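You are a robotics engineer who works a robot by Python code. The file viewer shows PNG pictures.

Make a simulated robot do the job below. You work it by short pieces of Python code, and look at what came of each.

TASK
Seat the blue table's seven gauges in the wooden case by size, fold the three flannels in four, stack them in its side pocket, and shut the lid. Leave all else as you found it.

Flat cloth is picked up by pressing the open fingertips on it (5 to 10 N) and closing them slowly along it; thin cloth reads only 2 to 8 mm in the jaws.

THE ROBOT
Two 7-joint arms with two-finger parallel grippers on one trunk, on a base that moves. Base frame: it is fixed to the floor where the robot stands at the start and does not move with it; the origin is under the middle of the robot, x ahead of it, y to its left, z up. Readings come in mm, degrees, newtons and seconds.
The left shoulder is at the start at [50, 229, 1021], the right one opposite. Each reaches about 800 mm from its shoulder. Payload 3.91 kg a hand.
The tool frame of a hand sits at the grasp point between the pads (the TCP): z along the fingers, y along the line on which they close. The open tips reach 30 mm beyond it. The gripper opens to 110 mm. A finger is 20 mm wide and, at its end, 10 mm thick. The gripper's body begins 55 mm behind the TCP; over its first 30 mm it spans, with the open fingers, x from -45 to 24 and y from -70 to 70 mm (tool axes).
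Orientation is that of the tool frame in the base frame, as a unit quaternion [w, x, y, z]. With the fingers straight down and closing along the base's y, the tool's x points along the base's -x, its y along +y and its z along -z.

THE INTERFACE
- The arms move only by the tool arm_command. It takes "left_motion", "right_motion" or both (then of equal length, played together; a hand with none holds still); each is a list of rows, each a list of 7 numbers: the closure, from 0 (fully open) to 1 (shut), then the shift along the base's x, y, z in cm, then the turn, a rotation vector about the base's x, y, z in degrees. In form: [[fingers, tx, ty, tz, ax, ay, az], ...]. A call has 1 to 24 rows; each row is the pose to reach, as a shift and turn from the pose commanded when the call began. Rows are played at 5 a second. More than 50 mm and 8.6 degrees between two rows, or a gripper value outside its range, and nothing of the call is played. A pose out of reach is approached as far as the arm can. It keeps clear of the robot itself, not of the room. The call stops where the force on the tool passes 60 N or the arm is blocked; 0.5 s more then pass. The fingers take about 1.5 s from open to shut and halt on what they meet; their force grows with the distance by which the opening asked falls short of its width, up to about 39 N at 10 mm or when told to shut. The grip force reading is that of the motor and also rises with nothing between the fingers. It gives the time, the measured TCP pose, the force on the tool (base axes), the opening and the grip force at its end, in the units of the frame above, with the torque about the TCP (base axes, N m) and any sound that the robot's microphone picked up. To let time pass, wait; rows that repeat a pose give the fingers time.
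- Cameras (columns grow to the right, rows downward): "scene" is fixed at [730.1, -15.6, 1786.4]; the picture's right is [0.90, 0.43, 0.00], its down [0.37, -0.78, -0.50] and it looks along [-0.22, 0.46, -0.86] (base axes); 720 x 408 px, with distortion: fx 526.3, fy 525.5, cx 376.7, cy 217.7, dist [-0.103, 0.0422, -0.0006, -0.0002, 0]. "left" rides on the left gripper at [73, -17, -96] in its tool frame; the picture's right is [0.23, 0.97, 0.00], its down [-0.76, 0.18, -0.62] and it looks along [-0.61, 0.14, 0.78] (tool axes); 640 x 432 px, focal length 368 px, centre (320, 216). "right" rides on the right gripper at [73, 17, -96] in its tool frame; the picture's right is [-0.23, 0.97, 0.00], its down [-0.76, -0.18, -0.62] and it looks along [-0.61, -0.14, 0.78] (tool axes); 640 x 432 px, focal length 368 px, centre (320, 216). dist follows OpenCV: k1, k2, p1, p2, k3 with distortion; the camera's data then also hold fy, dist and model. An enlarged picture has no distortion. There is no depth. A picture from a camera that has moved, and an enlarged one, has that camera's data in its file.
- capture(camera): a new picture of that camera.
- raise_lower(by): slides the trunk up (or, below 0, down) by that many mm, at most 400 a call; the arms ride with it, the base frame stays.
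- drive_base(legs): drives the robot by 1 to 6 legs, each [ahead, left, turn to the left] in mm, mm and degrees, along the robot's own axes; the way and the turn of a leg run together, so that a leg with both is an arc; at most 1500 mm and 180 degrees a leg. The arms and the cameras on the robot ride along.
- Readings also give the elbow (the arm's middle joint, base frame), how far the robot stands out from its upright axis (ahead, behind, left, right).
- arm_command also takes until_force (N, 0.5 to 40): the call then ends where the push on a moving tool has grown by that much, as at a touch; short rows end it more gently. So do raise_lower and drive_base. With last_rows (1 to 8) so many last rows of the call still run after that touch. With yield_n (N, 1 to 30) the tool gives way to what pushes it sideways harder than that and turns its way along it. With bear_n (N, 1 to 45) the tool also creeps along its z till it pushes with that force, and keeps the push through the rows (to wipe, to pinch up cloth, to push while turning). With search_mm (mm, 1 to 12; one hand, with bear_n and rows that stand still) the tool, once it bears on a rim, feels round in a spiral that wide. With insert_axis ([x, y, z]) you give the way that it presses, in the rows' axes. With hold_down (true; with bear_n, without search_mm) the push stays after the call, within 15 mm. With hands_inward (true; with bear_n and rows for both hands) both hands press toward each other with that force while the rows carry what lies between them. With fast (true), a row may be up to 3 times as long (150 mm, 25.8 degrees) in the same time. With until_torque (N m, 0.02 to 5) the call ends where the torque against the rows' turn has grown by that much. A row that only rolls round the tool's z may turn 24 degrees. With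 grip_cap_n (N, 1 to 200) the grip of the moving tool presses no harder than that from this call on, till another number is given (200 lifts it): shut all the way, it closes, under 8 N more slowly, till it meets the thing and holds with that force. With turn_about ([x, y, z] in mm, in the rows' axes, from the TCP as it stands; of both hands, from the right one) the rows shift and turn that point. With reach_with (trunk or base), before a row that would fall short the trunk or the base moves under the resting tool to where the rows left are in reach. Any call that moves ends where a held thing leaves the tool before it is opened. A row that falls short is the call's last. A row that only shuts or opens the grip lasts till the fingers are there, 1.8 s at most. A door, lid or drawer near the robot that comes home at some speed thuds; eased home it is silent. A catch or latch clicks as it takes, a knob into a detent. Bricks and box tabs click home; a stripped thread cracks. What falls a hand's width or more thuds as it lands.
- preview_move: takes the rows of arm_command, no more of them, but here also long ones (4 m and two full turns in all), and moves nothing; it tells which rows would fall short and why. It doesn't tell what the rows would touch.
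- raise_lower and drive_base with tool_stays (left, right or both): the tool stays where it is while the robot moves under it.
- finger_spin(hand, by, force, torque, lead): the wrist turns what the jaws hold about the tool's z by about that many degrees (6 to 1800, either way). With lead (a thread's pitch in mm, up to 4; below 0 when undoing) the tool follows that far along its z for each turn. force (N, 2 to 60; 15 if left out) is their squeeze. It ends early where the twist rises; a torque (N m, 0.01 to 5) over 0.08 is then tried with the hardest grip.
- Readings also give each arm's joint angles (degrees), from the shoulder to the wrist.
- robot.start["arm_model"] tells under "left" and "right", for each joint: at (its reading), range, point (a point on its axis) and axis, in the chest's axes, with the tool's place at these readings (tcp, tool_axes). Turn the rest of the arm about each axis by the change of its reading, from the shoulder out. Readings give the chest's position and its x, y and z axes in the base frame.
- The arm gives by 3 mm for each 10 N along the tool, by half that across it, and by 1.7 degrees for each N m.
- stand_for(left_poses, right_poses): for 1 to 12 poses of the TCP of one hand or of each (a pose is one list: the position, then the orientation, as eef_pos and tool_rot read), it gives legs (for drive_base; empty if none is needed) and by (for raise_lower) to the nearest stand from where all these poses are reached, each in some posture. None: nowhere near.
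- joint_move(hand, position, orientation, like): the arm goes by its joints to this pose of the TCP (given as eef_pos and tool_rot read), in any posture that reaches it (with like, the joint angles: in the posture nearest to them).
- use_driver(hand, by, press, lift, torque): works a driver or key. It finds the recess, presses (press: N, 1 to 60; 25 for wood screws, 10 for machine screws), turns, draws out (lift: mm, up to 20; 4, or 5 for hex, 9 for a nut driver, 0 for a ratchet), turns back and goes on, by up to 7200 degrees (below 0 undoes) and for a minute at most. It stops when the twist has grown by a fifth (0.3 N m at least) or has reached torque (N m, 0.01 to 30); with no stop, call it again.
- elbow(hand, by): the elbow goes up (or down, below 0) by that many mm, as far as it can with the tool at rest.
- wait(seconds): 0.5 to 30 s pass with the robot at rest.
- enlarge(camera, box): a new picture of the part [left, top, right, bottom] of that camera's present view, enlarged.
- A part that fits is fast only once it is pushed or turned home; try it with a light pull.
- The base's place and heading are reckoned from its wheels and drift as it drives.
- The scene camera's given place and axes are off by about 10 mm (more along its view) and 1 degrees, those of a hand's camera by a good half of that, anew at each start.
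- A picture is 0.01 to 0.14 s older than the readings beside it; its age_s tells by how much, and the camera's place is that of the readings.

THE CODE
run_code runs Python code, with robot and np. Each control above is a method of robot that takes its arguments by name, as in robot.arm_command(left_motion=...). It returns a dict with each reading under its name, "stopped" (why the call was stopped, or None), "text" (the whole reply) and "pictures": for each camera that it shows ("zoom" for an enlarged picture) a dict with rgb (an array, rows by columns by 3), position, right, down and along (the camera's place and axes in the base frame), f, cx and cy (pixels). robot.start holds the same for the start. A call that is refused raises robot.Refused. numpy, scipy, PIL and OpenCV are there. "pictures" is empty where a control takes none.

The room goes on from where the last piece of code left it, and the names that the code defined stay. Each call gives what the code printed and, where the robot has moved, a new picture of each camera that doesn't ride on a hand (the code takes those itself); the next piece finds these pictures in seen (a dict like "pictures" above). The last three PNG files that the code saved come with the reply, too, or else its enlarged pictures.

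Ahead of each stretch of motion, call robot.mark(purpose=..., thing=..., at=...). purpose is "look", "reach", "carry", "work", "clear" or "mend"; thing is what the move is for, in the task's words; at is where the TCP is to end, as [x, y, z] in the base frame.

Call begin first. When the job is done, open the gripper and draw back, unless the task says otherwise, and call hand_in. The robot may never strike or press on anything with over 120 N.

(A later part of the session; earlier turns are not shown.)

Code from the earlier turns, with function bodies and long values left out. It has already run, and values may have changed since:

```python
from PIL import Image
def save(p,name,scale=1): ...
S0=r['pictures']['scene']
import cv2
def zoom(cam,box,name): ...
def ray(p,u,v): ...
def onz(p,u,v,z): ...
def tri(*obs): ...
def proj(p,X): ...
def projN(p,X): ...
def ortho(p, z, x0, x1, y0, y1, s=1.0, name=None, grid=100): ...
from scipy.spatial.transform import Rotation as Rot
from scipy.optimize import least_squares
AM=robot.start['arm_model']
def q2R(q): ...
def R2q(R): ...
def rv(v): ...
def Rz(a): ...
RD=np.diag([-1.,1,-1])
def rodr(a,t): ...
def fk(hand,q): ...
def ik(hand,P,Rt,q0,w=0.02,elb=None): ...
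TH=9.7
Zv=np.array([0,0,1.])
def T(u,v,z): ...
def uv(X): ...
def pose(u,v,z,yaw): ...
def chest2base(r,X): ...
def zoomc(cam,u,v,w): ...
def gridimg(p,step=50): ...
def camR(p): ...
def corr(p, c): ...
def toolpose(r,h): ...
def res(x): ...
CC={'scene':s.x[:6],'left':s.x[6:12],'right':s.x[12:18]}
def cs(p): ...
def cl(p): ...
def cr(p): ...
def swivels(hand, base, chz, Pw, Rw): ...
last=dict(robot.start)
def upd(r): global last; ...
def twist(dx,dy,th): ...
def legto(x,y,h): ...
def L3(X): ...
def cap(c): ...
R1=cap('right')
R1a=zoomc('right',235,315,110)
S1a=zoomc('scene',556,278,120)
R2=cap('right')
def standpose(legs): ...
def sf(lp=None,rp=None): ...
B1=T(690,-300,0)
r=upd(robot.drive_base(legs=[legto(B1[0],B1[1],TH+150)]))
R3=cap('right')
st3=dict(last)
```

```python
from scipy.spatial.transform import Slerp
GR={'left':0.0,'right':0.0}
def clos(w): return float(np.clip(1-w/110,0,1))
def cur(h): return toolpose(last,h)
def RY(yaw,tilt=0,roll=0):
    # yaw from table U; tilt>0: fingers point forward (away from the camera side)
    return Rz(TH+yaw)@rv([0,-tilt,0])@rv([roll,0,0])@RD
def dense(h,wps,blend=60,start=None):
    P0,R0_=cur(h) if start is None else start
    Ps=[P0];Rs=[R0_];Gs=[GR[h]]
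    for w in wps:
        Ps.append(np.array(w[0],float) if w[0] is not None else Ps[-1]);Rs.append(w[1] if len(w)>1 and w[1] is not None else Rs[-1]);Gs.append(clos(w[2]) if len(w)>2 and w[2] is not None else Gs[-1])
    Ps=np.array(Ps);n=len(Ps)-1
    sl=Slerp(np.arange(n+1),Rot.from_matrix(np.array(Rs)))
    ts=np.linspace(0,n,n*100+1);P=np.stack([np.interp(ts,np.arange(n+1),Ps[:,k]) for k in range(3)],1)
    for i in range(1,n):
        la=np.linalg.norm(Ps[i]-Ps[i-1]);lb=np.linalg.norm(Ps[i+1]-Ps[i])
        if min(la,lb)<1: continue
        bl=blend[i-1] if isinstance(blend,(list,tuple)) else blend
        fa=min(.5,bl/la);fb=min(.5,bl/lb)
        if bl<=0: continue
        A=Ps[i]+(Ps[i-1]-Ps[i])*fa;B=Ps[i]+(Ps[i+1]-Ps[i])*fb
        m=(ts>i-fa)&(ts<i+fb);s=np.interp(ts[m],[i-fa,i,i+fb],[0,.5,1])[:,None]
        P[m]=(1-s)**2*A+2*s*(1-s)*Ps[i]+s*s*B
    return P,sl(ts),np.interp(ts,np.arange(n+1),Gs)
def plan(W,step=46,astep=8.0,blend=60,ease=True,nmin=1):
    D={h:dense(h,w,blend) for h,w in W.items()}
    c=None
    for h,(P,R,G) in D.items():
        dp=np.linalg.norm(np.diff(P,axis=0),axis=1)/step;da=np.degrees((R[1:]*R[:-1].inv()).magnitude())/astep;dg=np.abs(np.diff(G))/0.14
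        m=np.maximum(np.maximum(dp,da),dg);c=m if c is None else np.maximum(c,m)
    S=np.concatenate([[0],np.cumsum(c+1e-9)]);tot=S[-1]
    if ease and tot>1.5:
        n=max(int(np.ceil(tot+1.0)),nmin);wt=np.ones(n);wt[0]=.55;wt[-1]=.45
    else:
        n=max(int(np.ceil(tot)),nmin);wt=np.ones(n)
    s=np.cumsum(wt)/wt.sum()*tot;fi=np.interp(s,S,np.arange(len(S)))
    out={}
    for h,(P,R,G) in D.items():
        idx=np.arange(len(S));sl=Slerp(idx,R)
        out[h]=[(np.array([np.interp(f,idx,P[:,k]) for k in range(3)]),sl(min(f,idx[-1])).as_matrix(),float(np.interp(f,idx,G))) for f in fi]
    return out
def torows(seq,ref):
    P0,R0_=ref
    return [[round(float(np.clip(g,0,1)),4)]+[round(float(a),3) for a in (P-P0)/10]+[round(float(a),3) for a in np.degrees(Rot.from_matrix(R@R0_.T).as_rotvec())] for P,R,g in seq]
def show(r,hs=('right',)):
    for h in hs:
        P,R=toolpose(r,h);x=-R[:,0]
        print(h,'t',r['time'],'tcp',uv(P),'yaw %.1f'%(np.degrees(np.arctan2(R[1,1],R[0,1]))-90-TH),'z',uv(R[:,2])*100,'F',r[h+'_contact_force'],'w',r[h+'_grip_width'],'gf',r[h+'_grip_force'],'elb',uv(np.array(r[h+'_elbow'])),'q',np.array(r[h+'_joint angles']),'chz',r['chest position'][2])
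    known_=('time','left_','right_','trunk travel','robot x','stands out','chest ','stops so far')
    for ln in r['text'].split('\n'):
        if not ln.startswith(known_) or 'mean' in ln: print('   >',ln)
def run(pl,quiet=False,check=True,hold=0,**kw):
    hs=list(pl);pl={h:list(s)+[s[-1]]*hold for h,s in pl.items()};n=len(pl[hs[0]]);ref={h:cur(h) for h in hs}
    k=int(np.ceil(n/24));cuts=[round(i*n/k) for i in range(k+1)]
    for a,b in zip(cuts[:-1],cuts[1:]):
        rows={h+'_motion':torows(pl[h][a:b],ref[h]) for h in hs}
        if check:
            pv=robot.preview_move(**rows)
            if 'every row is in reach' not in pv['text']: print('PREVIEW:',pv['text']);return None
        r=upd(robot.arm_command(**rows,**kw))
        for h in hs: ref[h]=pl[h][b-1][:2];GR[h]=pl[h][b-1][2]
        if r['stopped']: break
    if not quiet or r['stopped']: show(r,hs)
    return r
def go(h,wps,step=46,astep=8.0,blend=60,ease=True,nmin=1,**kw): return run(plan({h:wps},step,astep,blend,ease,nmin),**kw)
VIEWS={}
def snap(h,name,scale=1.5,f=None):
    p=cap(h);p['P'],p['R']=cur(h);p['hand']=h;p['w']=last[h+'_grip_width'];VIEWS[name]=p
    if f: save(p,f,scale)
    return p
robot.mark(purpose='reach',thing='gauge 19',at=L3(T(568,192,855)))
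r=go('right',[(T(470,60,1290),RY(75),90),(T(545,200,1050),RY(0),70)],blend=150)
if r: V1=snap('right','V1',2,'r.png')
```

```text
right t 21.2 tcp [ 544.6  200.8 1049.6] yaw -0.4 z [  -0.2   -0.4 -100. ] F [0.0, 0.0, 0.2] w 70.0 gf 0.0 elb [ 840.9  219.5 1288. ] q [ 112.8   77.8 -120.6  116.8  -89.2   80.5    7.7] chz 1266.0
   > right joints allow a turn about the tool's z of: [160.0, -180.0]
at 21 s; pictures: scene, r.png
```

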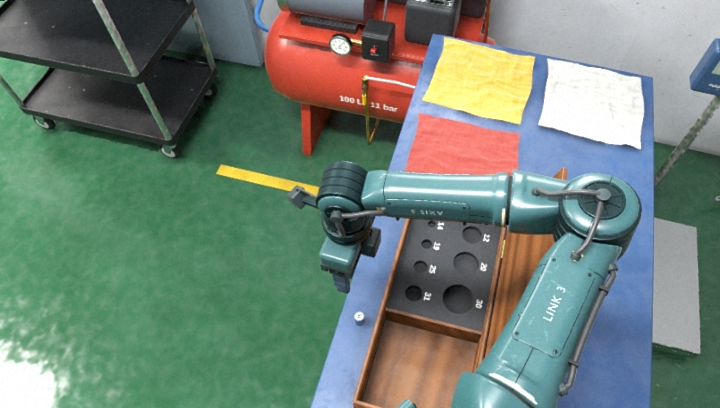

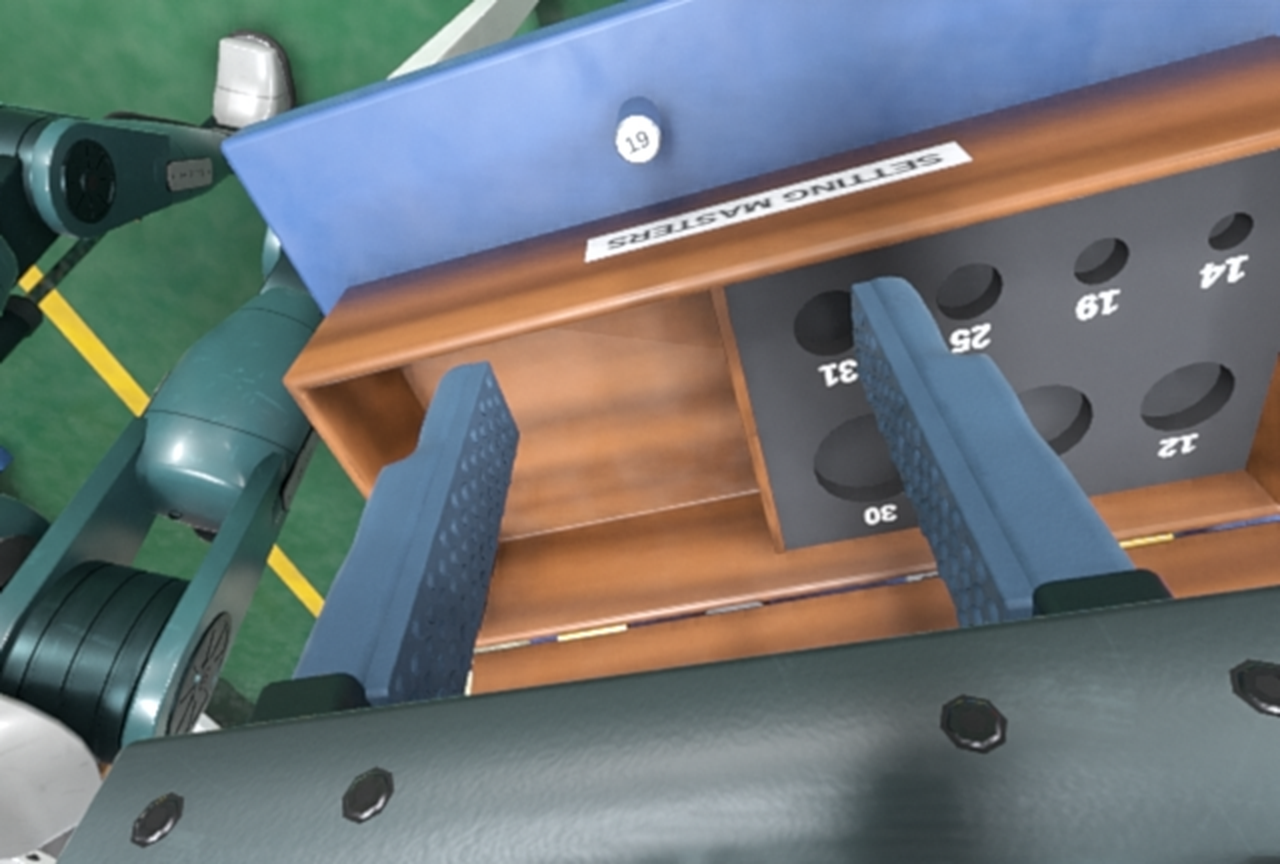

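```python
from scipy.ndimage import map_coordinates,gaussian_filter,gaussian_filter1d
def cc(p,h=None): return corr(p,CC[h or p.get('hand','right')])
def zoomat(h,view,X,w=107):
    u,v=proj(cc(view,h),X);z=zoomc(h,u,v,w);z['hand']=h;z['P'],z['R']=view['P'],view['R'];return z
def circ(C,r,n=72):
    a=np.linspace(0,2*np.pi,n,endpoint=False);return np.array(C)+r*np.stack([np.cos(a),np.sin(a),0*a],1),a
def fitcircle(z,C,r,sign,rng=(5,2.5,1.2),fixr=False):
    # sign=+1: brighter outside (hole); -1: brighter inside (gauge top); 0: any
    p=cc(z);g=gaussian_filter(z['rgb'].astype(float).mean(2) if sign>=0 else z['rgb'].astype(float)[...,:2].mean(2),1.5);C=np.array(C,float)
    for w in rng:
        rs=r+np.linspace(-w,w,61);a=np.linspace(0,2*np.pi,90,endpoint=False)
        X=C+rs[None,:,None]*np.stack([np.cos(a),np.sin(a),0*a],1)[:,None,:]
        u,v=projN(p,X);I=map_coordinates(g,[v-.5,u-.5],order=1,mode='nearest');G=np.gradient(I,axis=1)
        G=G*sign if sign else np.abs(G)
        k=G.argmax(1);ok=(k>0)&(k<60)&(u[:,30]>1)&(u[:,30]<g.shape[1]-1)&(v[:,30]>1)&(v[:,30]<g.shape[0]-1);E=X[np.arange(90),k][ok];uvp=np.stack([u[np.arange(90),k],v[np.arange(90),k]],1)[ok]
        best=None;rg_=np.random.default_rng(0)
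        for it in range(300):
            i=rg_.choice(len(E),3,replace=False);A=np.c_[2*E[i,:2],np.ones(3)]
            try: s=np.linalg.solve(A,(E[i,:2]**2).sum(1))
            except: continue
            rr_=np.sqrt(max(s[2]+s[0]**2+s[1]**2,0))
            if abs(rr_-r)>max(2.0,0.15*r): continue
            inl=np.abs(np.linalg.norm(E[:,:2]-s[:2],axis=1)-rr_)<0.3
            if best is None or inl.sum()>best.sum(): best=inl
        if best is None: break
        s=least_squares(lambda x:np.linalg.norm(E[best,:2]-x[:2],axis=1)-(r if fixr else x[2]),[C[0],C[1],r]).x
        C[:2]=s[:2];r=r if fixr else s[2]
    return C,r,uvp[best],best.sum()
OBS=[]
def meas(h,vname,name,C,r,sign,w=None,**kw):
    view=VIEWS[vname];d=np.linalg.norm(np.array(C)-view['position'])
    w=w or int(max(107,2.6*r/d*368*1.6+30));z=zoomat(h,view,C,w)
    C2,r2,pts,n=fitcircle(z,C,r,sign,**kw)
    OBS[:]=[o for o in OBS if not(o[0]==vname and o[1]==name)];OBS.append((vname,name,z,pts))
    im=np.ascontiguousarray(z['rgb'].astype(np.uint8))
    for u,v in pts: cv2.circle(im,(int(u),int(v)),1,(255,0,0),-1)
    print(vname,name,uv(C2),'d=%.2f'%(2*r2),'n',n);return C2,r2,im
def sheet(ims,f,cols=3,sc=0.66):
    ims=[cv2.resize(i,(int(640*sc),int(432*sc)),interpolation=cv2.INTER_AREA) for i in ims]
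    while len(ims)%cols: ims.append(ims[0]*0)
    Image.fromarray(np.vstack([np.hstack(ims[i:i+cols]) for i in range(0,len(ims),cols)])).save(f)
ims=[];EST={}
for nm,px,z,rad,sg in(('g19',(638,139),838,9,-1),('h25',(969,291),863,13,1),('h19',(1101,260),863,10,1),('h14',(1231,231),863,8,1),('h12',(1188,396),863,20,1)):
    C,rr_,im=meas('right','V1',nm,onz(cc(V1),px[0]/2,px[1]/2,z),rad,sg);ims.append(im);EST[nm]=C
sheet(ims,'a.png')
def jac(hand,q):
    p,R,_=fk(hand,q);J=np.zeros((6,7))
    for i in range(7):
        q2=np.array(q,float);q2[i]+=0.01;p2,R2,_=fk(hand,q2);J[:3,i]=(p2-p)/0.01;J[3:,i]=np.degrees(Rot.from_matrix(R2@R.T).as_rotvec())/0.01
    return J
def chest(r=None):
    r=r or last;return np.array(r['chest position']),np.array(r['chest axes']).T
def simq(hand,q,seq,Wt=np.ones(7),r=None,sub=3):
    o,Rc=chest(r);q=np.array(q,float);out=[];rg=np.array(AM[hand]['range'])
    for P,R,g in seq:
        Pt=Rc.T@(P-o);Rt=Rc.T@R
        for k in range(sub+2):
            p,Rq,_=fk(hand,q);e=np.concatenate([Pt-p,np.degrees(Rot.from_matrix(Rt@Rq.T).as_rotvec())])/max(sub-k,1)
            J=jac(hand,q)/Wt;q=np.clip(q+np.linalg.pinv(J)@e/Wt,rg[:,0],rg[:,1])
        out.append(q.copy())
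    return out
_l=last;last=st3;g_=GR['right'];pl=plan({'right':[(T(470,60,1290),RY(75),90),(T(545,200,1050),RY(0),70)]},blend=150)['right'];last=_l
qs=simq('right',st3['right_joint angles'],pl);o,Rc=chest();print(qs[-1],uv(o+Rc@fk('right',qs[-1])[2][3]))
```

```text
V1 g19 [553.4 189.1 838. ] d=17.83 n 67
V1 h25 [640.2 310.3 863. ] d=26.76 n 90
V1 h19 [638.8 361.7 863. ] d=20.93 n 90
V1 h14 [637.5 409.3 863. ] d=16.04 n 90
V1 h12 [720.4 408.7 863. ] d=39.54 n 90
[ 135.1   72.3 -147.   117.2  -84.7   72.5    7.3] [ 831.8  216.7 1328.4]
at 21 s; pictures: a.png
```

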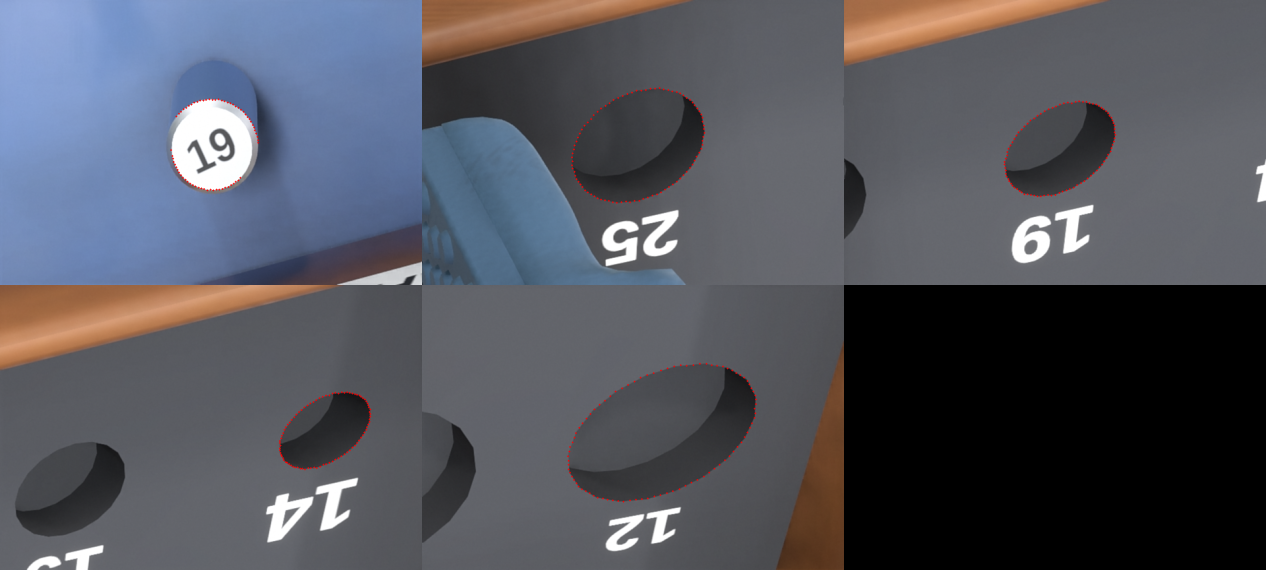

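```python
LID=dict(u0=788.,z0=889.,u1=843.,z1=1082.,v0=25.,v1=447.,th=10.)
def lidpts():
    L=LID;d=np.array([L['u1']-L['u0'],L['z1']-L['z0']]);n=np.array([d[1],-d[0]])/np.linalg.norm(d);P=[]
    for s in np.linspace(0,1,21):
        for v in np.linspace(L['v0'],L['v1'],43):
            for t in(0,L['th']): P.append(T(L['u0']+s*d[0]+t*n[0],v,L['z0']+s*d[1]+t*n[1]))
    for s in(1.06,1.13):
        for v in np.linspace(-27,27,7)+(L['v0']+L['v1'])/2:
            for t in(0,L['th']): P.append(T(L['u0']+s*d[0]+t*n[0],v,L['z0']+s*d[1]+t*n[1]))
    return np.array(P)
LP=lidpts()
def segd(P,A,B):
    t=np.clip((P-A)@(B-A)/max((B-A)@(B-A),1e-9),0,1);return np.linalg.norm(P-(A+t[:,None]*(B-A)),axis=1).min()
def boxd(Q,lo,hi): return np.linalg.norm(np.maximum(0,np.maximum(np.array(lo)-Q,Q-np.array(hi))),axis=1).min()
def handclear(h,P,R,pts=None,w=110):
    Q=((LP if pts is None else pts)-P)@R;s=1 if h=='right' else -1
    return min(boxd(Q,[-45,-25,-100],[24,25,-55]),boxd(Q,[-26,-70,-115],[26,70,-55]),boxd(Q,[-10,-w/2-16,-55],[10,w/2+16,30]),boxd(Q,[30,17*s-22,-135],[100,17*s+22,-85]),segd(Q,np.array([0,0,-115.]),np.array([0,0,-190.]))-45)
def clear(h,q,r=None,pts=None):
    o,Rc=chest(r);p,R,J=fk(h,q);J=J@Rc.T+o;Pn=LP if pts is None else pts
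    return np.array([segd(Pn,J[1],J[3])-45,segd(Pn,J[3],J[3])-58,segd(Pn,J[3],J[5])-38,handclear(h,Rc@p+o,Rc@R,Pn)])
def phi(h,q):
    J=fk(h,q)[2];S,E,W=J[1],J[3],J[5];n=(W-S)/np.linalg.norm(W-S);e1=Zv-n*n[2];e1/=np.linalg.norm(e1);e2=np.cross(e1,n)*(1 if h=='left' else -1)
    return np.degrees(np.arctan2((E-S)@e2,(E-S)@e1))
def predict(h,wps,q=None,every=3,**kw):
    pl=plan({h:wps},**kw)[h];qs=simq(h,last[h+'_joint angles'] if q is None else q,pl);o,Rc=chest()
    for i,(q_,s) in enumerate(zip(qs,pl)):
        if i%every==0 or i==len(pl)-1: print(i,uv(s[0]),'err %.0f'%np.linalg.norm(Rc@fk(h,q_)[0]+o-s[0]),'phi %.0f'%phi(h,q_),'elb',uv(o+Rc@fk(h,q_)[2][3]),'clr',clear(h,q_),q_.round())
    return qs
def status(h='right'):
    q=last[h+'_joint angles'];print('phi %.0f'%phi(h,q),'clr',clear(h,q))
status()
g=EST['g19']
predict('right',[(g+[0,0,17],RY(0),45)],every=1)
r=go('right',[(np.array([g[0],g[1],935]),RY(0),55)])
status();V2=snap('right','V2',2,'r.png')
```

```text
phi 82 clr [135.7 123.6 142.5 249.4]
0 [ 545.6  199.5 1028.2] err 0 phi 80 elb [ 838.2  221.  1285.3] clr [133.  120.7 138.4 242.8] [ 110.   77. -122.  117.  -91.   77.    8.]
1 [547.3 197.2 989.3] err 0 phi 76 elb [ 829.7  223.4 1279.9] clr [128.7 116.  131.6 230.6] [ 106.   76. -125.  116.  -95.   71.    9.]
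2 [549.1 194.8 950.4] err 0 phi 71 elb [ 816.9  226.3 1273.6] clr [124.8 111.8 125.9 218.2] [ 101.   74. -127.  114.  -98.   64.   11.]
3 [550.8 192.5 911.4] err 0 phi 67 elb [ 800.4  229.1 1265.1] clr [120.7 107.7 121.5 205.9] [  96.   70. -129.  111. -101.   58.   13.]
4 [552.6 190.1 872.5] err 0 phi 62 elb [ 781.2  230.8 1253.4] clr [116.8 103.8 118.5 194.2] [  90.   67. -131.  107. -104.   51.   15.]
5 [553.4 189.1 855. ] err 0 phi 60 elb [ 772.1  231.  1246.8] clr [115.1 102.1 117.6 190.8] [  88.   65. -131.  105. -105.   49.   16.]
right t 22.5 tcp [553.1 188.5 934.8] yaw 0.2 z [   0.     0.2 -100. ] F [0.1, 0.6, 0.3] w 54.1 gf 0.1 elb [ 818.   226.4 1262.1] q [  95.5   73.8 -123.9  114.3 -101.3   63.4   12.3] chz 1263.8
   > right joints allow a turn about the tool's z of: [160.0, -180.0]
phi 72 clr [113.7 100.7 114.8 210.2]
at 23 s; pictures: scene, r.png
```

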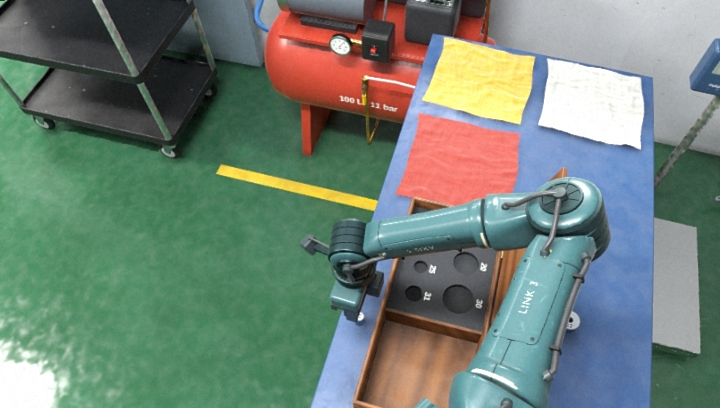

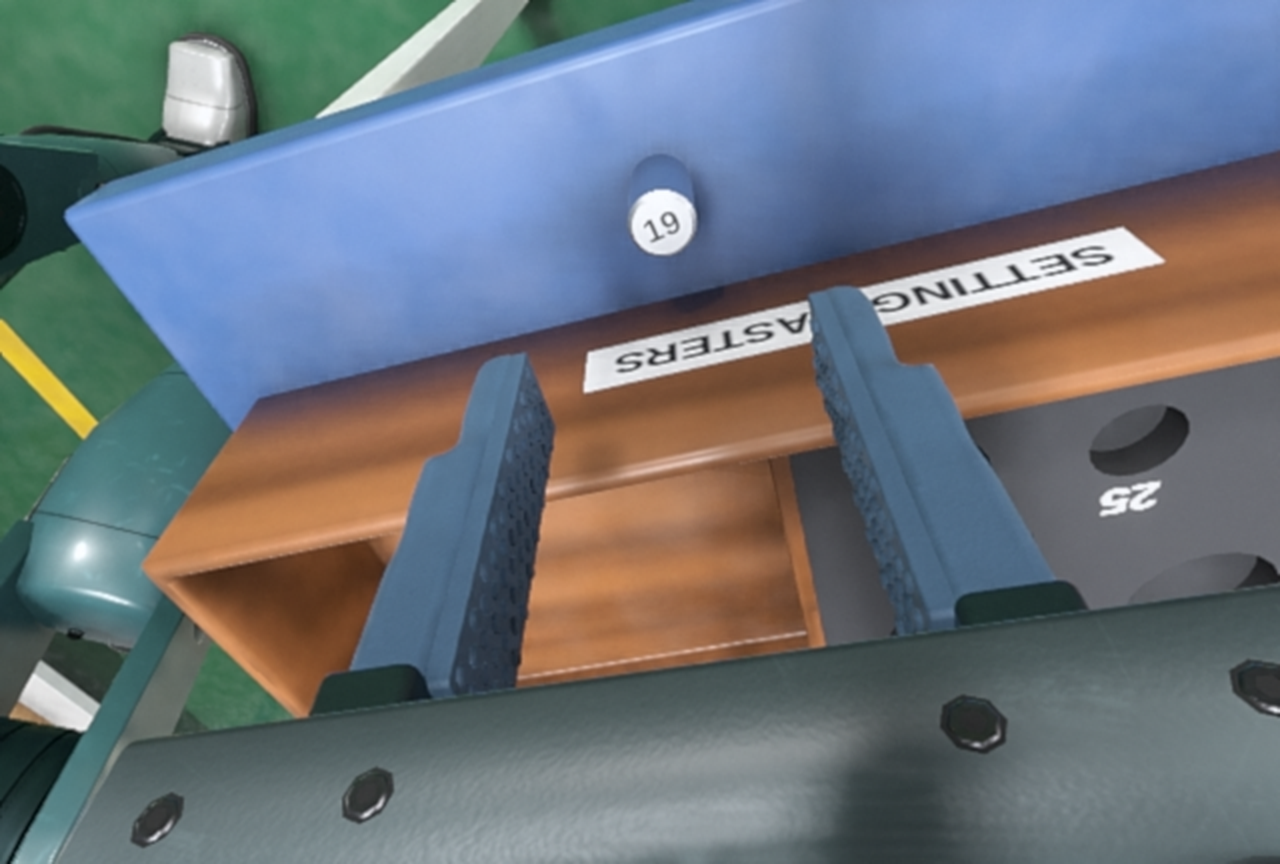

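```python
ims=[]
for nm,px,z,rad,sg in(('g19',(663,222),838,9,-1),('h25',(1139,440),863,13.4,1)):
    C,rr_,im=meas('right','V2',nm,onz(cc(V2),px[0]/2,px[1]/2,z),rad,sg);ims.append(im)
def circtri(name,C0,r0,views=None):
    ob=[o for o in OBS if o[1]==name and (views is None or o[0] in views)]
    def f(x):
        e=[]
        for vn,_,z,pts in ob:
            p=cc(z);E=np.array([onz(p,u,v,x[2]) for u,v in pts]);e.append(np.linalg.norm(E[:,:2]-x[:2],axis=1)-x[3])
        return np.concatenate(e)
    s=least_squares(f,[*C0,r0]);return s.x[:3],2*s.x[3],np.sqrt((s.fun**2).mean())
for n,r0 in(('g19',9),('h25',13)):
    C,d,e=circtri(n,EST[n],r0);print(n,uv(C),d,e)
print('table corner',uv(tri((cc(V1),222/2,148/2),(cc(V2),66/2,218/2))[0]),'case bottom',uv(tri((cc(V1),349/2,287/2),(cc(V2),259/2,398/2))[0]),'case top',uv(tri((cc(V1),284/2,381/2),(cc(V2),143/2,570/2))[0]))
Za=zoomat('right',V2,EST['g19']-[0,0,12],107)
P,R=cur('right')
Zb=zoomat('right',V2,P+R@[0,-27,25],107);Zc=zoomat('right',V2,P+R@[0,27,25],107)
o_=[]
for z in(Zb,Zc):
    im=gridimg(z)
    for x in(-10,10):
        for y in(-27.05,27.05):
            u,v=proj(cc(z),P+R@[x,y,30]);cv2.circle(im,(int(u),int(v)),3,(255,0,0),-1)
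    o_.append(im)
sheet([gridimg(Za),ims[1]]+o_,'a.png',2,1)
```

```text
V2 g19 [551.8 188.  838. ] d=17.72 n 71
V2 h25 [637.6 308.1 863. ] d=26.44 n 90
g19 [556.8 187.6 825.9] 18.676156116542757 0.30584505253088123
h25 [644.5 312.7 856. ] 27.49911527785679 0.07196650458589467
table corner [520.6   2.9 803.7] case bottom [596.6  25.9 805.8] case top [598.9  23.1 886. ]
at 23 s; pictures: a.png
```

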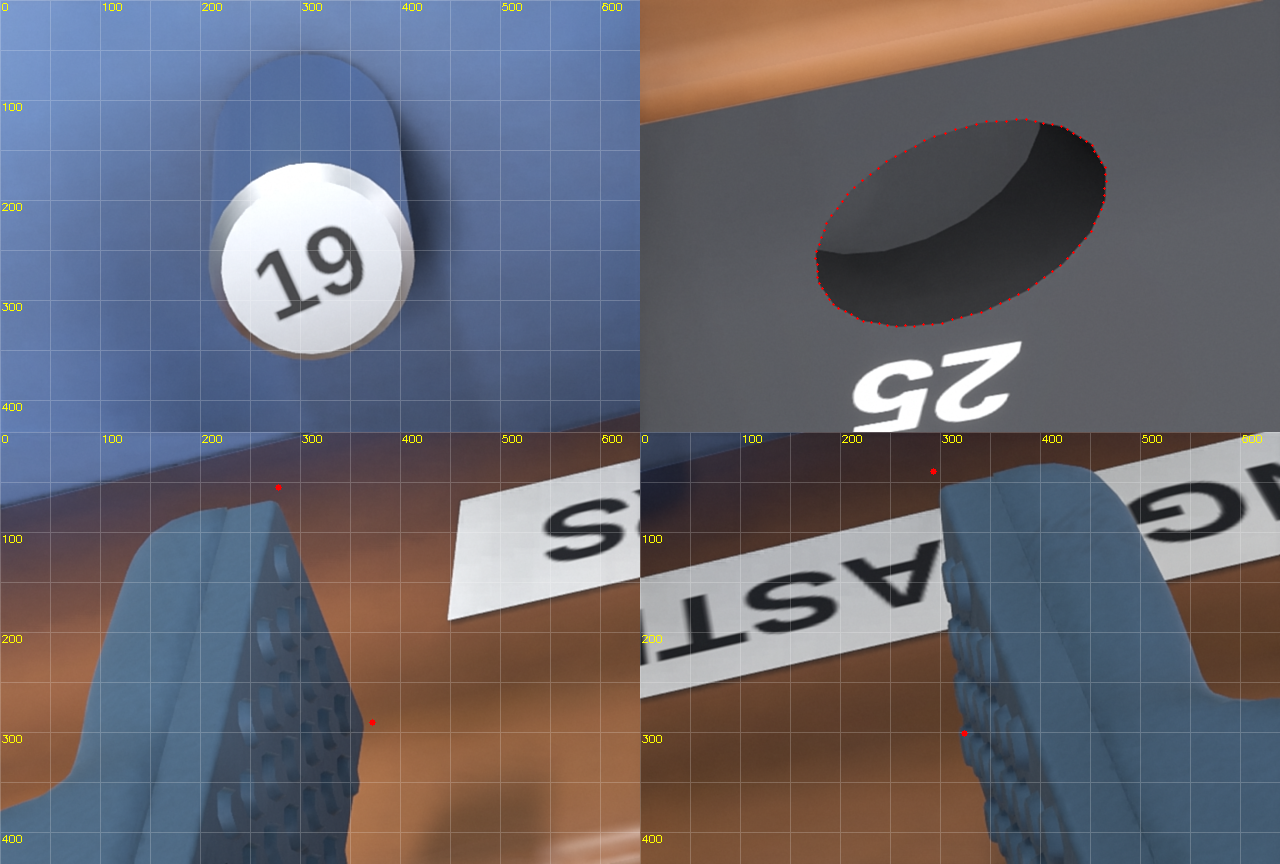

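```python
ZT=801;ZF=860
def grip(h,w,**kw):
    P,R=cur(h);GR[h]=clos(w)
    r=upd(robot.arm_command(**{h+'_motion':[[GR[h],0,0,0,0,0,0]]},**kw));show(r,(h,));return r
r=go('right',[(T(553.5,188.2,848),RY(0),38)],step=32,until_force=None) if False else go('right',[(T(553.5,188.2,848),RY(0),38)],step=32)
V3=snap('right','V3')
r=grip('right',11)
V4=snap('right','V4')
sheet([V3['rgb'].astype(np.uint8),V4['rgb'].astype(np.uint8)],'a.png',2,1)
if 14<r['right_grip_width']<21:
    robot.mark(purpose='carry',thing='gauge 19',at=L3(T(641,363,896)))
    r=go('right',[(T(553.5,188.2,965),RY(0)),(T(641,363,955),RY(0))],blend=45)
    status();V5=snap('right','V5',2,'r.png')
```

```text
right t 23.7 tcp [553.1 187.8 848.1] yaw 0.2 z [   0.2   -0.4 -100. ] F [0.4, 0.3, 0.1] w 37.9 gf 0.1 elb [ 776.9  230.5 1234. ] q [  82.7   65.7 -125.7  104.3 -106.1   50.4   14.9] chz 1263.9
   > right joints allow a turn about the tool's z of: [160.0, -190.0]
right t 24.5 tcp [553.  187.8 848.4] yaw 0.2 z [   0.2   -0.2 -100. ] F [0.1, 0.3, 0.3] w 17.9 gf 27.9 elb [ 776.9  230.5 1234. ] q [  82.7   65.7 -125.6  104.4 -106.2   50.4   15. ] chz 1263.8
   > left_mean force: [0.04, -0.02, -0.02]
   > right_mean force: [0.31, 0.29, 0.22]
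   > right joints allow a turn about the tool's z of: [160.0, -190.0]
right t 26.6 tcp [641.5 363.9 955. ] yaw 0.2 z [   0.2    0.4 -100. ] F [-0.1, 0.3, -0.7] w 18.0 gf 23.4 elb [ 872.8  210.  1260. ] q [  92.6   84.6 -115.4   86.   -88.3   67.3  -29.5] chz 1267.0
   > right joints allow a turn about the tool's z of: [200.0, -140.0]
phi 73 clr [110.   97.1  89.5 131. ]
at 27 s; pictures: scene, a.png, r.png
```

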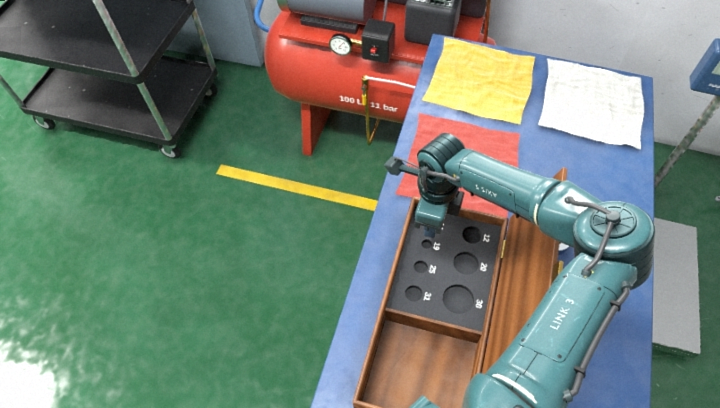

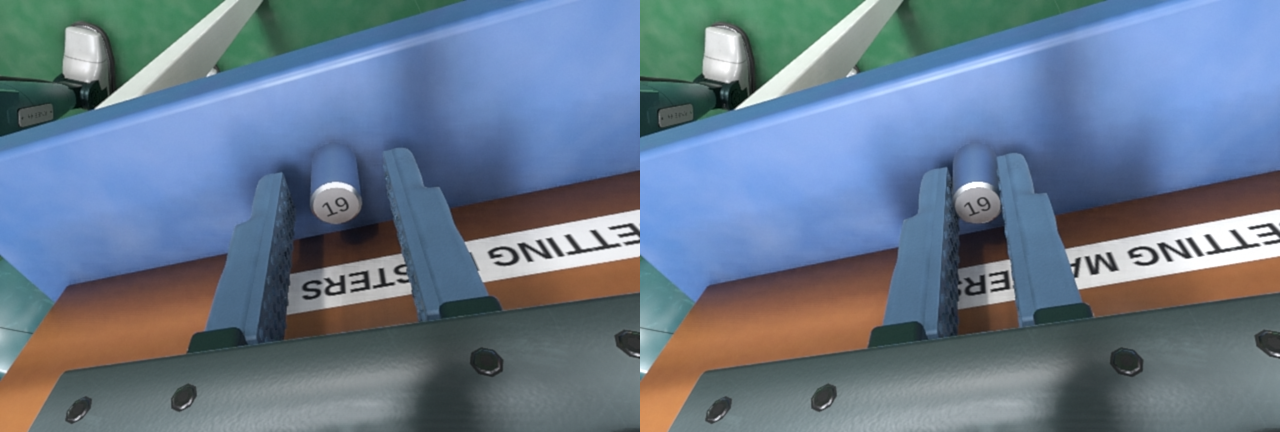

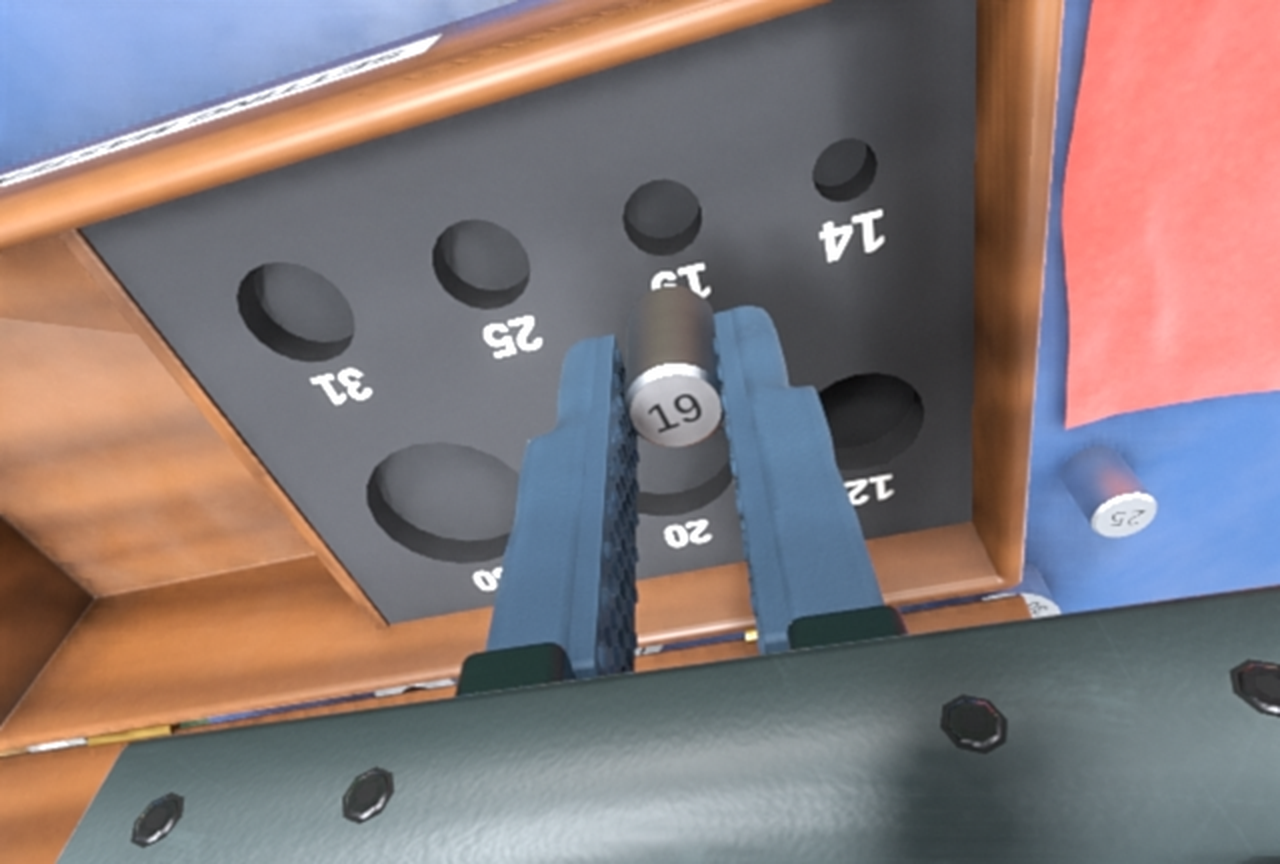

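```python
ims=[];M5={}
for nm,px,z,rad,sg in(('h31',(296,311),ZF,16.5,1),('h25',(481,264),ZF,13.5,1),('h19',(662,217),ZF,10.5,1),('h14',(845,169),ZF,8,1),('h30',(455,502),ZF,29,1),('h12',(862,420),ZF,20,1),('g25',(1123,514),835,11.5,-1)):
    C,rr_,im=meas('right','V5',nm,onz(cc(V5),px[0]/2,px[1]/2,z),rad,sg);ims.append(im);M5[nm]=C
for n,r0 in(('h25',13.5),('h19',10.5),('h14',8),('h12',20)):
    C,d,e=circtri(n,M5[n],r0,['V1','V5']);print(n,uv(C),d,e)
C,d,e=circtri('h25',M5['h25'],13.5,['V2','V5']);print(uv(C),d,e)
P,R=cur('right')
Zg=zoomat('right',V5,P+R@[0,0,28],107)
def drawcyl(im,z,Ctop,r,hgt,ax=Zv,col=(255,0,0)):
    e1=np.cross(ax,[0,1,0]);e1/=np.linalg.norm(e1);e2=np.cross(ax,e1)
    for dz,rr_ in((0,r-1),(1,r),(hgt-1,r)):
        for a in np.linspace(0,2*np.pi,48,endpoint=False):
            u,v=proj(cc(z),Ctop-ax*dz+rr_*(np.cos(a)*e1+np.sin(a)*e2));cv2.circle(im,(int(round(u-.5)),int(round(v-.5))),1,col,-1)
    return im
im=drawcyl(gridimg(Zg),Zg,P+R@[0,0,14.4],9.5,34)
sheet(ims,'a.png',4,.5);Image.fromarray(im).resize((1280,864)).save('b.png')
Zr=zoomc('right',530,275,110);save(Zr,'c.png')
```

```text
V5 h31 [641.7 255.1 860. ] d=32.76 n 90
V5 h25 [640.  312.6 860. ] d=26.91 n 90
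V5 h19 [638.6 364.2 860. ] d=21.05 n 90
V5 h14 [637.2 411.9 860. ] d=16.14 n 90
V5 h30 [724.4 268.5 860. ] d=59.11 n 75
V5 h12 [720.7 411.4 860. ] d=39.62 n 69
V5 g25 [814.8 516.9 835. ] d=24.92 n 77
h25 [641.5 311.9 859.1] 27.13282340752389 0.8073442255655754
h19 [639.7 363.8 859.8] 21.174866384136397 0.7955632503623731
h14 [637.9 411.3 860.8] 16.19407666095985 0.7660044282569675
h12 [722.3 411.1 859.7] 40.03164800640395 0.9267182849073052
[641.5 311.6 858.3] 27.194607358860807 0.603691577792427
at 27 s; pictures: a.png, b.png, c.png
```

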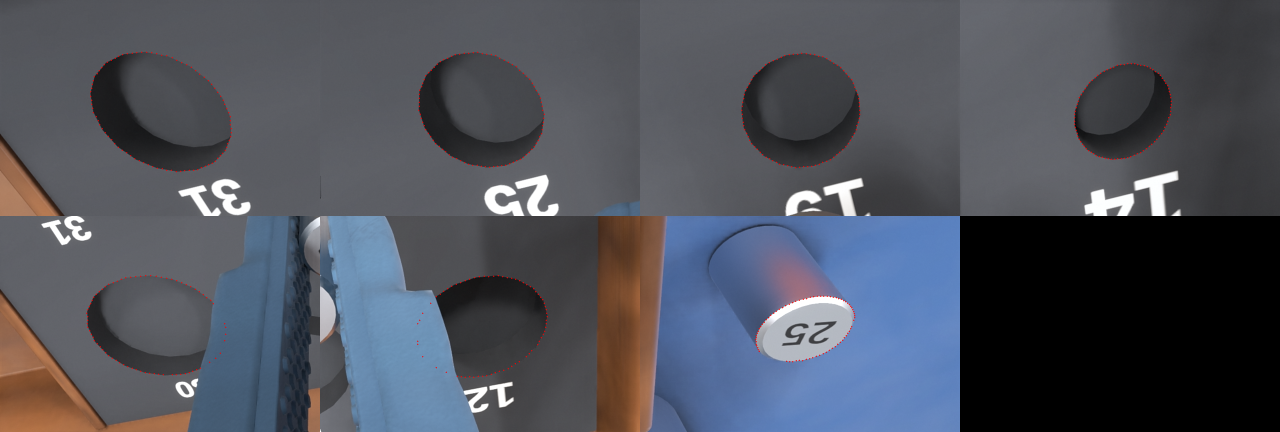

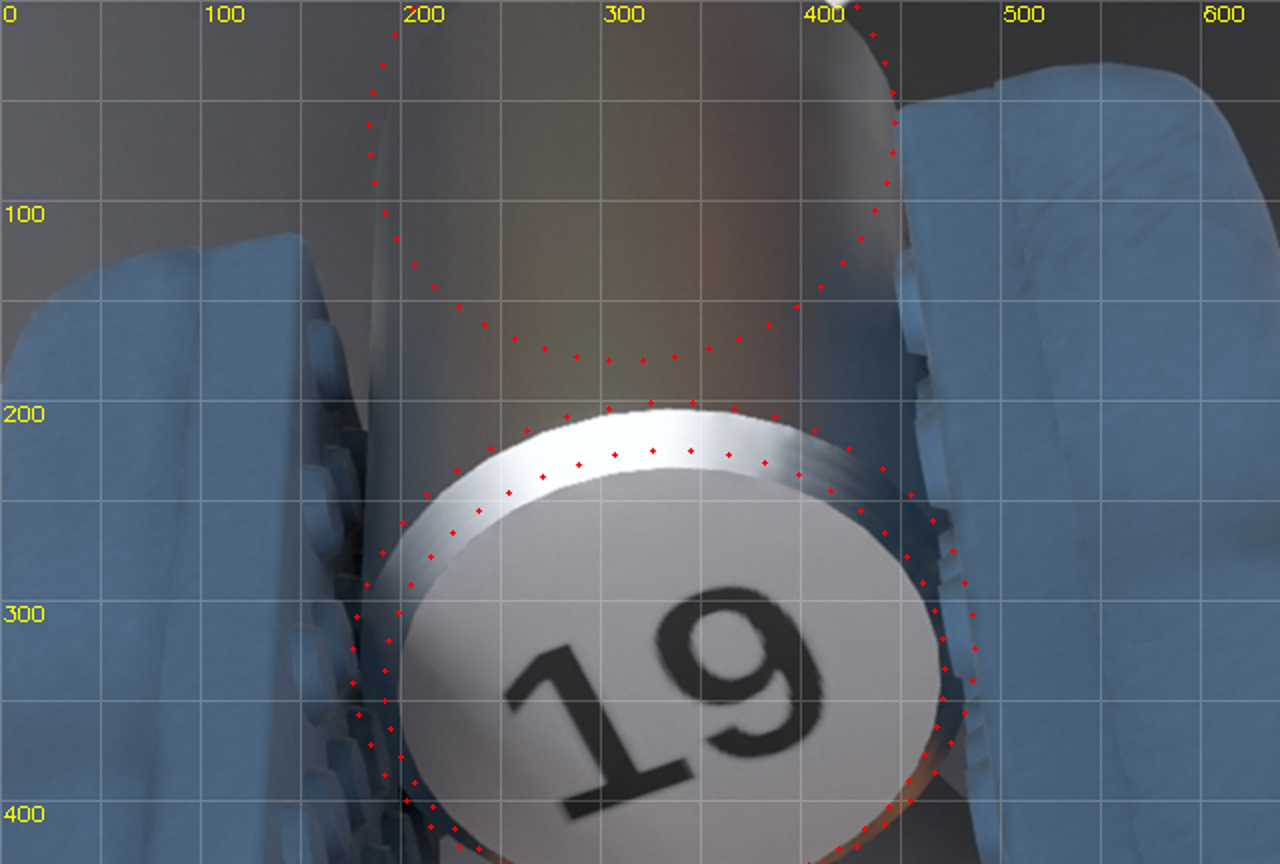

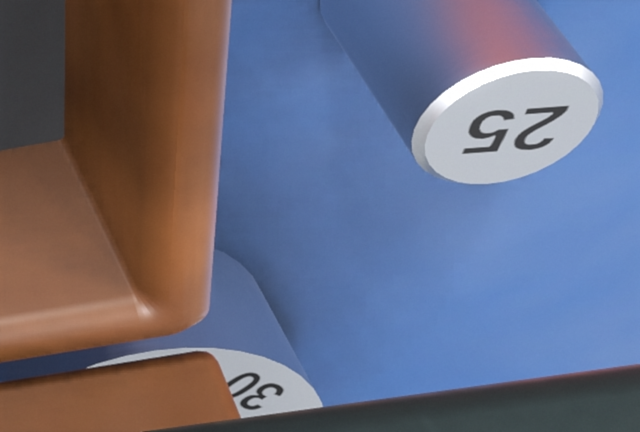

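```python
ZF=857.5
def rez(view,X,z):
    o=np.array(cc(view)['position']);return o+(X-o)*(z-o[2])/(X[2]-o[2])
HOLE={k:rez(V5,v,ZF) for k,v in M5.items() if k[0]=='h'}
print({k:uv(v) for k,v in HOLE.items()})
P,R=cur('right')
for zb in(47,49,51,53): print(zb,proj(cc(V5),P+R@[-2.05+9.5,0,zb-1.1]))
off=np.array([-2.05,0,50.]);Rt=RY(0)
tgt=HOLE['h19']-Rt@off+[0,0,7]
r=go('right',[(tgt,Rt)],step=22)
V6=snap('right','V6');P,R=cur('right');print('bottom vs hole',uv(P+R@off-HOLE['h19']))
Zg=zoomat('right',V6,HOLE['h19']+[0,0,10],120)
im=drawcyl(gridimg(Zg),Zg,P+R@[-2.05,0,17.1],9.5,33)
for X in circ(HOLE['h19'],10.7,48)[0]:
    u,v=proj(cc(Zg),X);cv2.circle(im,(int(round(u-.5)),int(round(v-.5))),1,(0,255,0),-1)
Image.fromarray(im).resize((1280,864)).save('b.png')
```

```text
{'h31': array([642.7, 253.5, 857.5]), 'h25': array([641.1, 311.7, 857.5]), 'h19': array([639.6, 364. , 857.5]), 'h14': array([638.2, 412.3, 857.5]), 'h30': array([726.6, 267.1, 857.5]), 'h12': array([722.8, 411.9, 857.5])}
47 [331.4 146.1]
49 [331.3 143.9]
51 [331.2 141.7]
53 [331.1 139.5]
right t 27.7 tcp [637.7 362.9 914.2] yaw -0.3 z [  -0.6   -0.1 -100. ] F [0.1, 0.1, -0.4] w 18.0 gf 23.8 elb [ 854.9  216.3 1254. ] q [  86.8   80.9 -117.3   82.2  -85.7   59.5  -29.7] chz 1266.9
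   > right joints allow a turn about the tool's z of: [200.0, -140.0]
bottom vs hole [-0.2 -1.1  6.7]
at 28 s; pictures: scene, b.png
```

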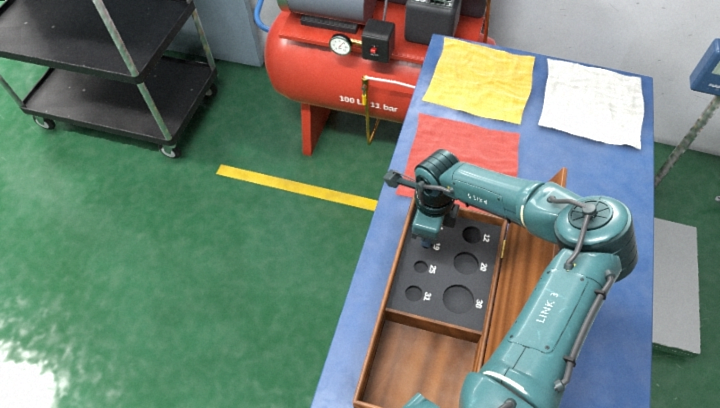

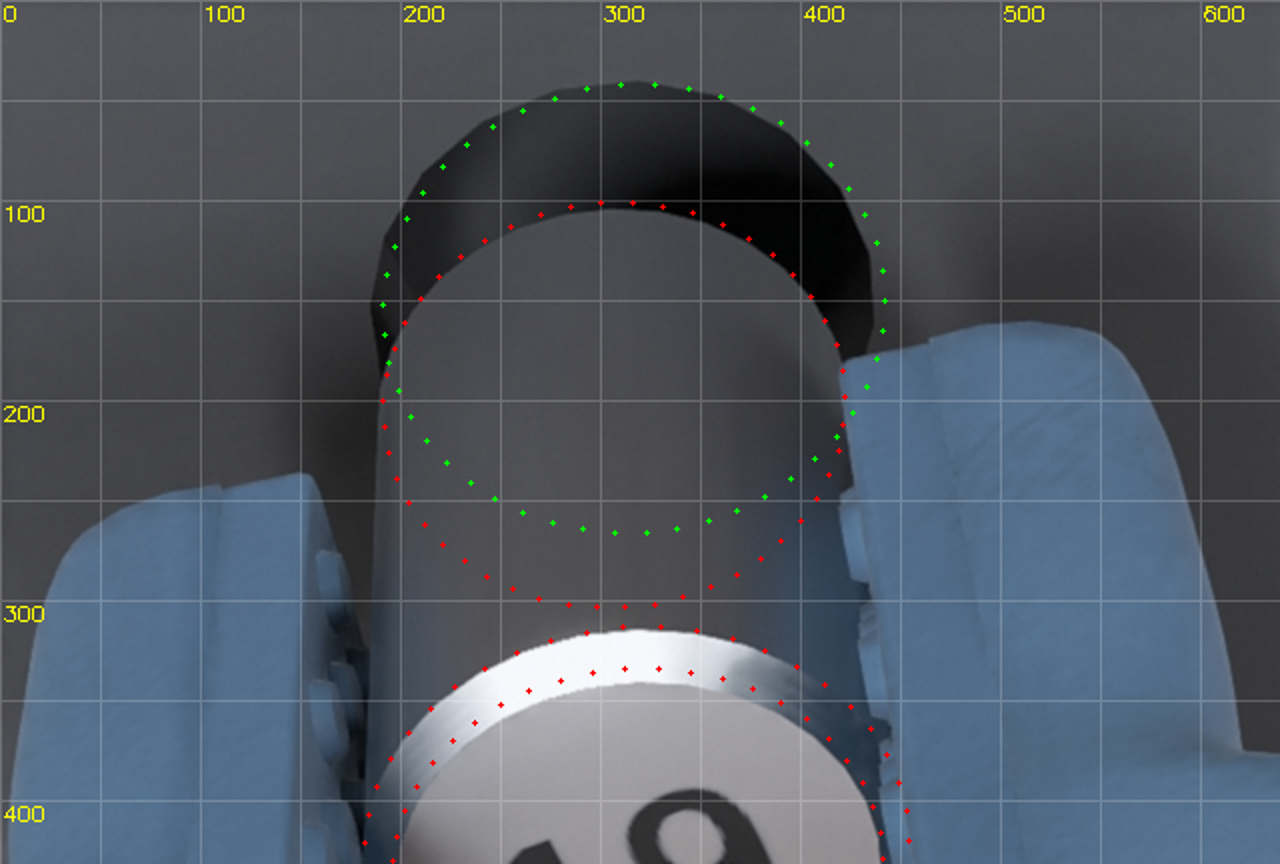

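```python
P,R=cur('right')
p1=P+T(0.1,0.6,-4)
r=run({'right':[(p1,R,GR['right'])]+[(p1+[0,0,-d],R,GR['right']) for d in(5,10,14,17,20)]},until_force=5)
P,R=cur('right');print('bottom z',P[2]-49.5)
V7=snap('right','V7',2,'r.png')
```

```text
right t 29.6 tcp [637.8 364.  894.2] yaw -0.3 z [  -0.6   -0.1 -100. ] F [0.0, 0.2, 0.8] w 18.0 gf 23.5 elb [ 844.1  219.1 1249. ] q [  83.7   78.7 -117.8   79.6  -84.2   56.1  -30.6] chz 1266.9
   > right joints allow a turn about the tool's z of: [200.0, -140.0]
   > stopped in row 6 (right hand): the force on the tool changed by as much as was asked; the commanded pose now lies on the row's line, as far along as the tool got
bottom z 844.7
at 30 s; pictures: scene, r.png
```

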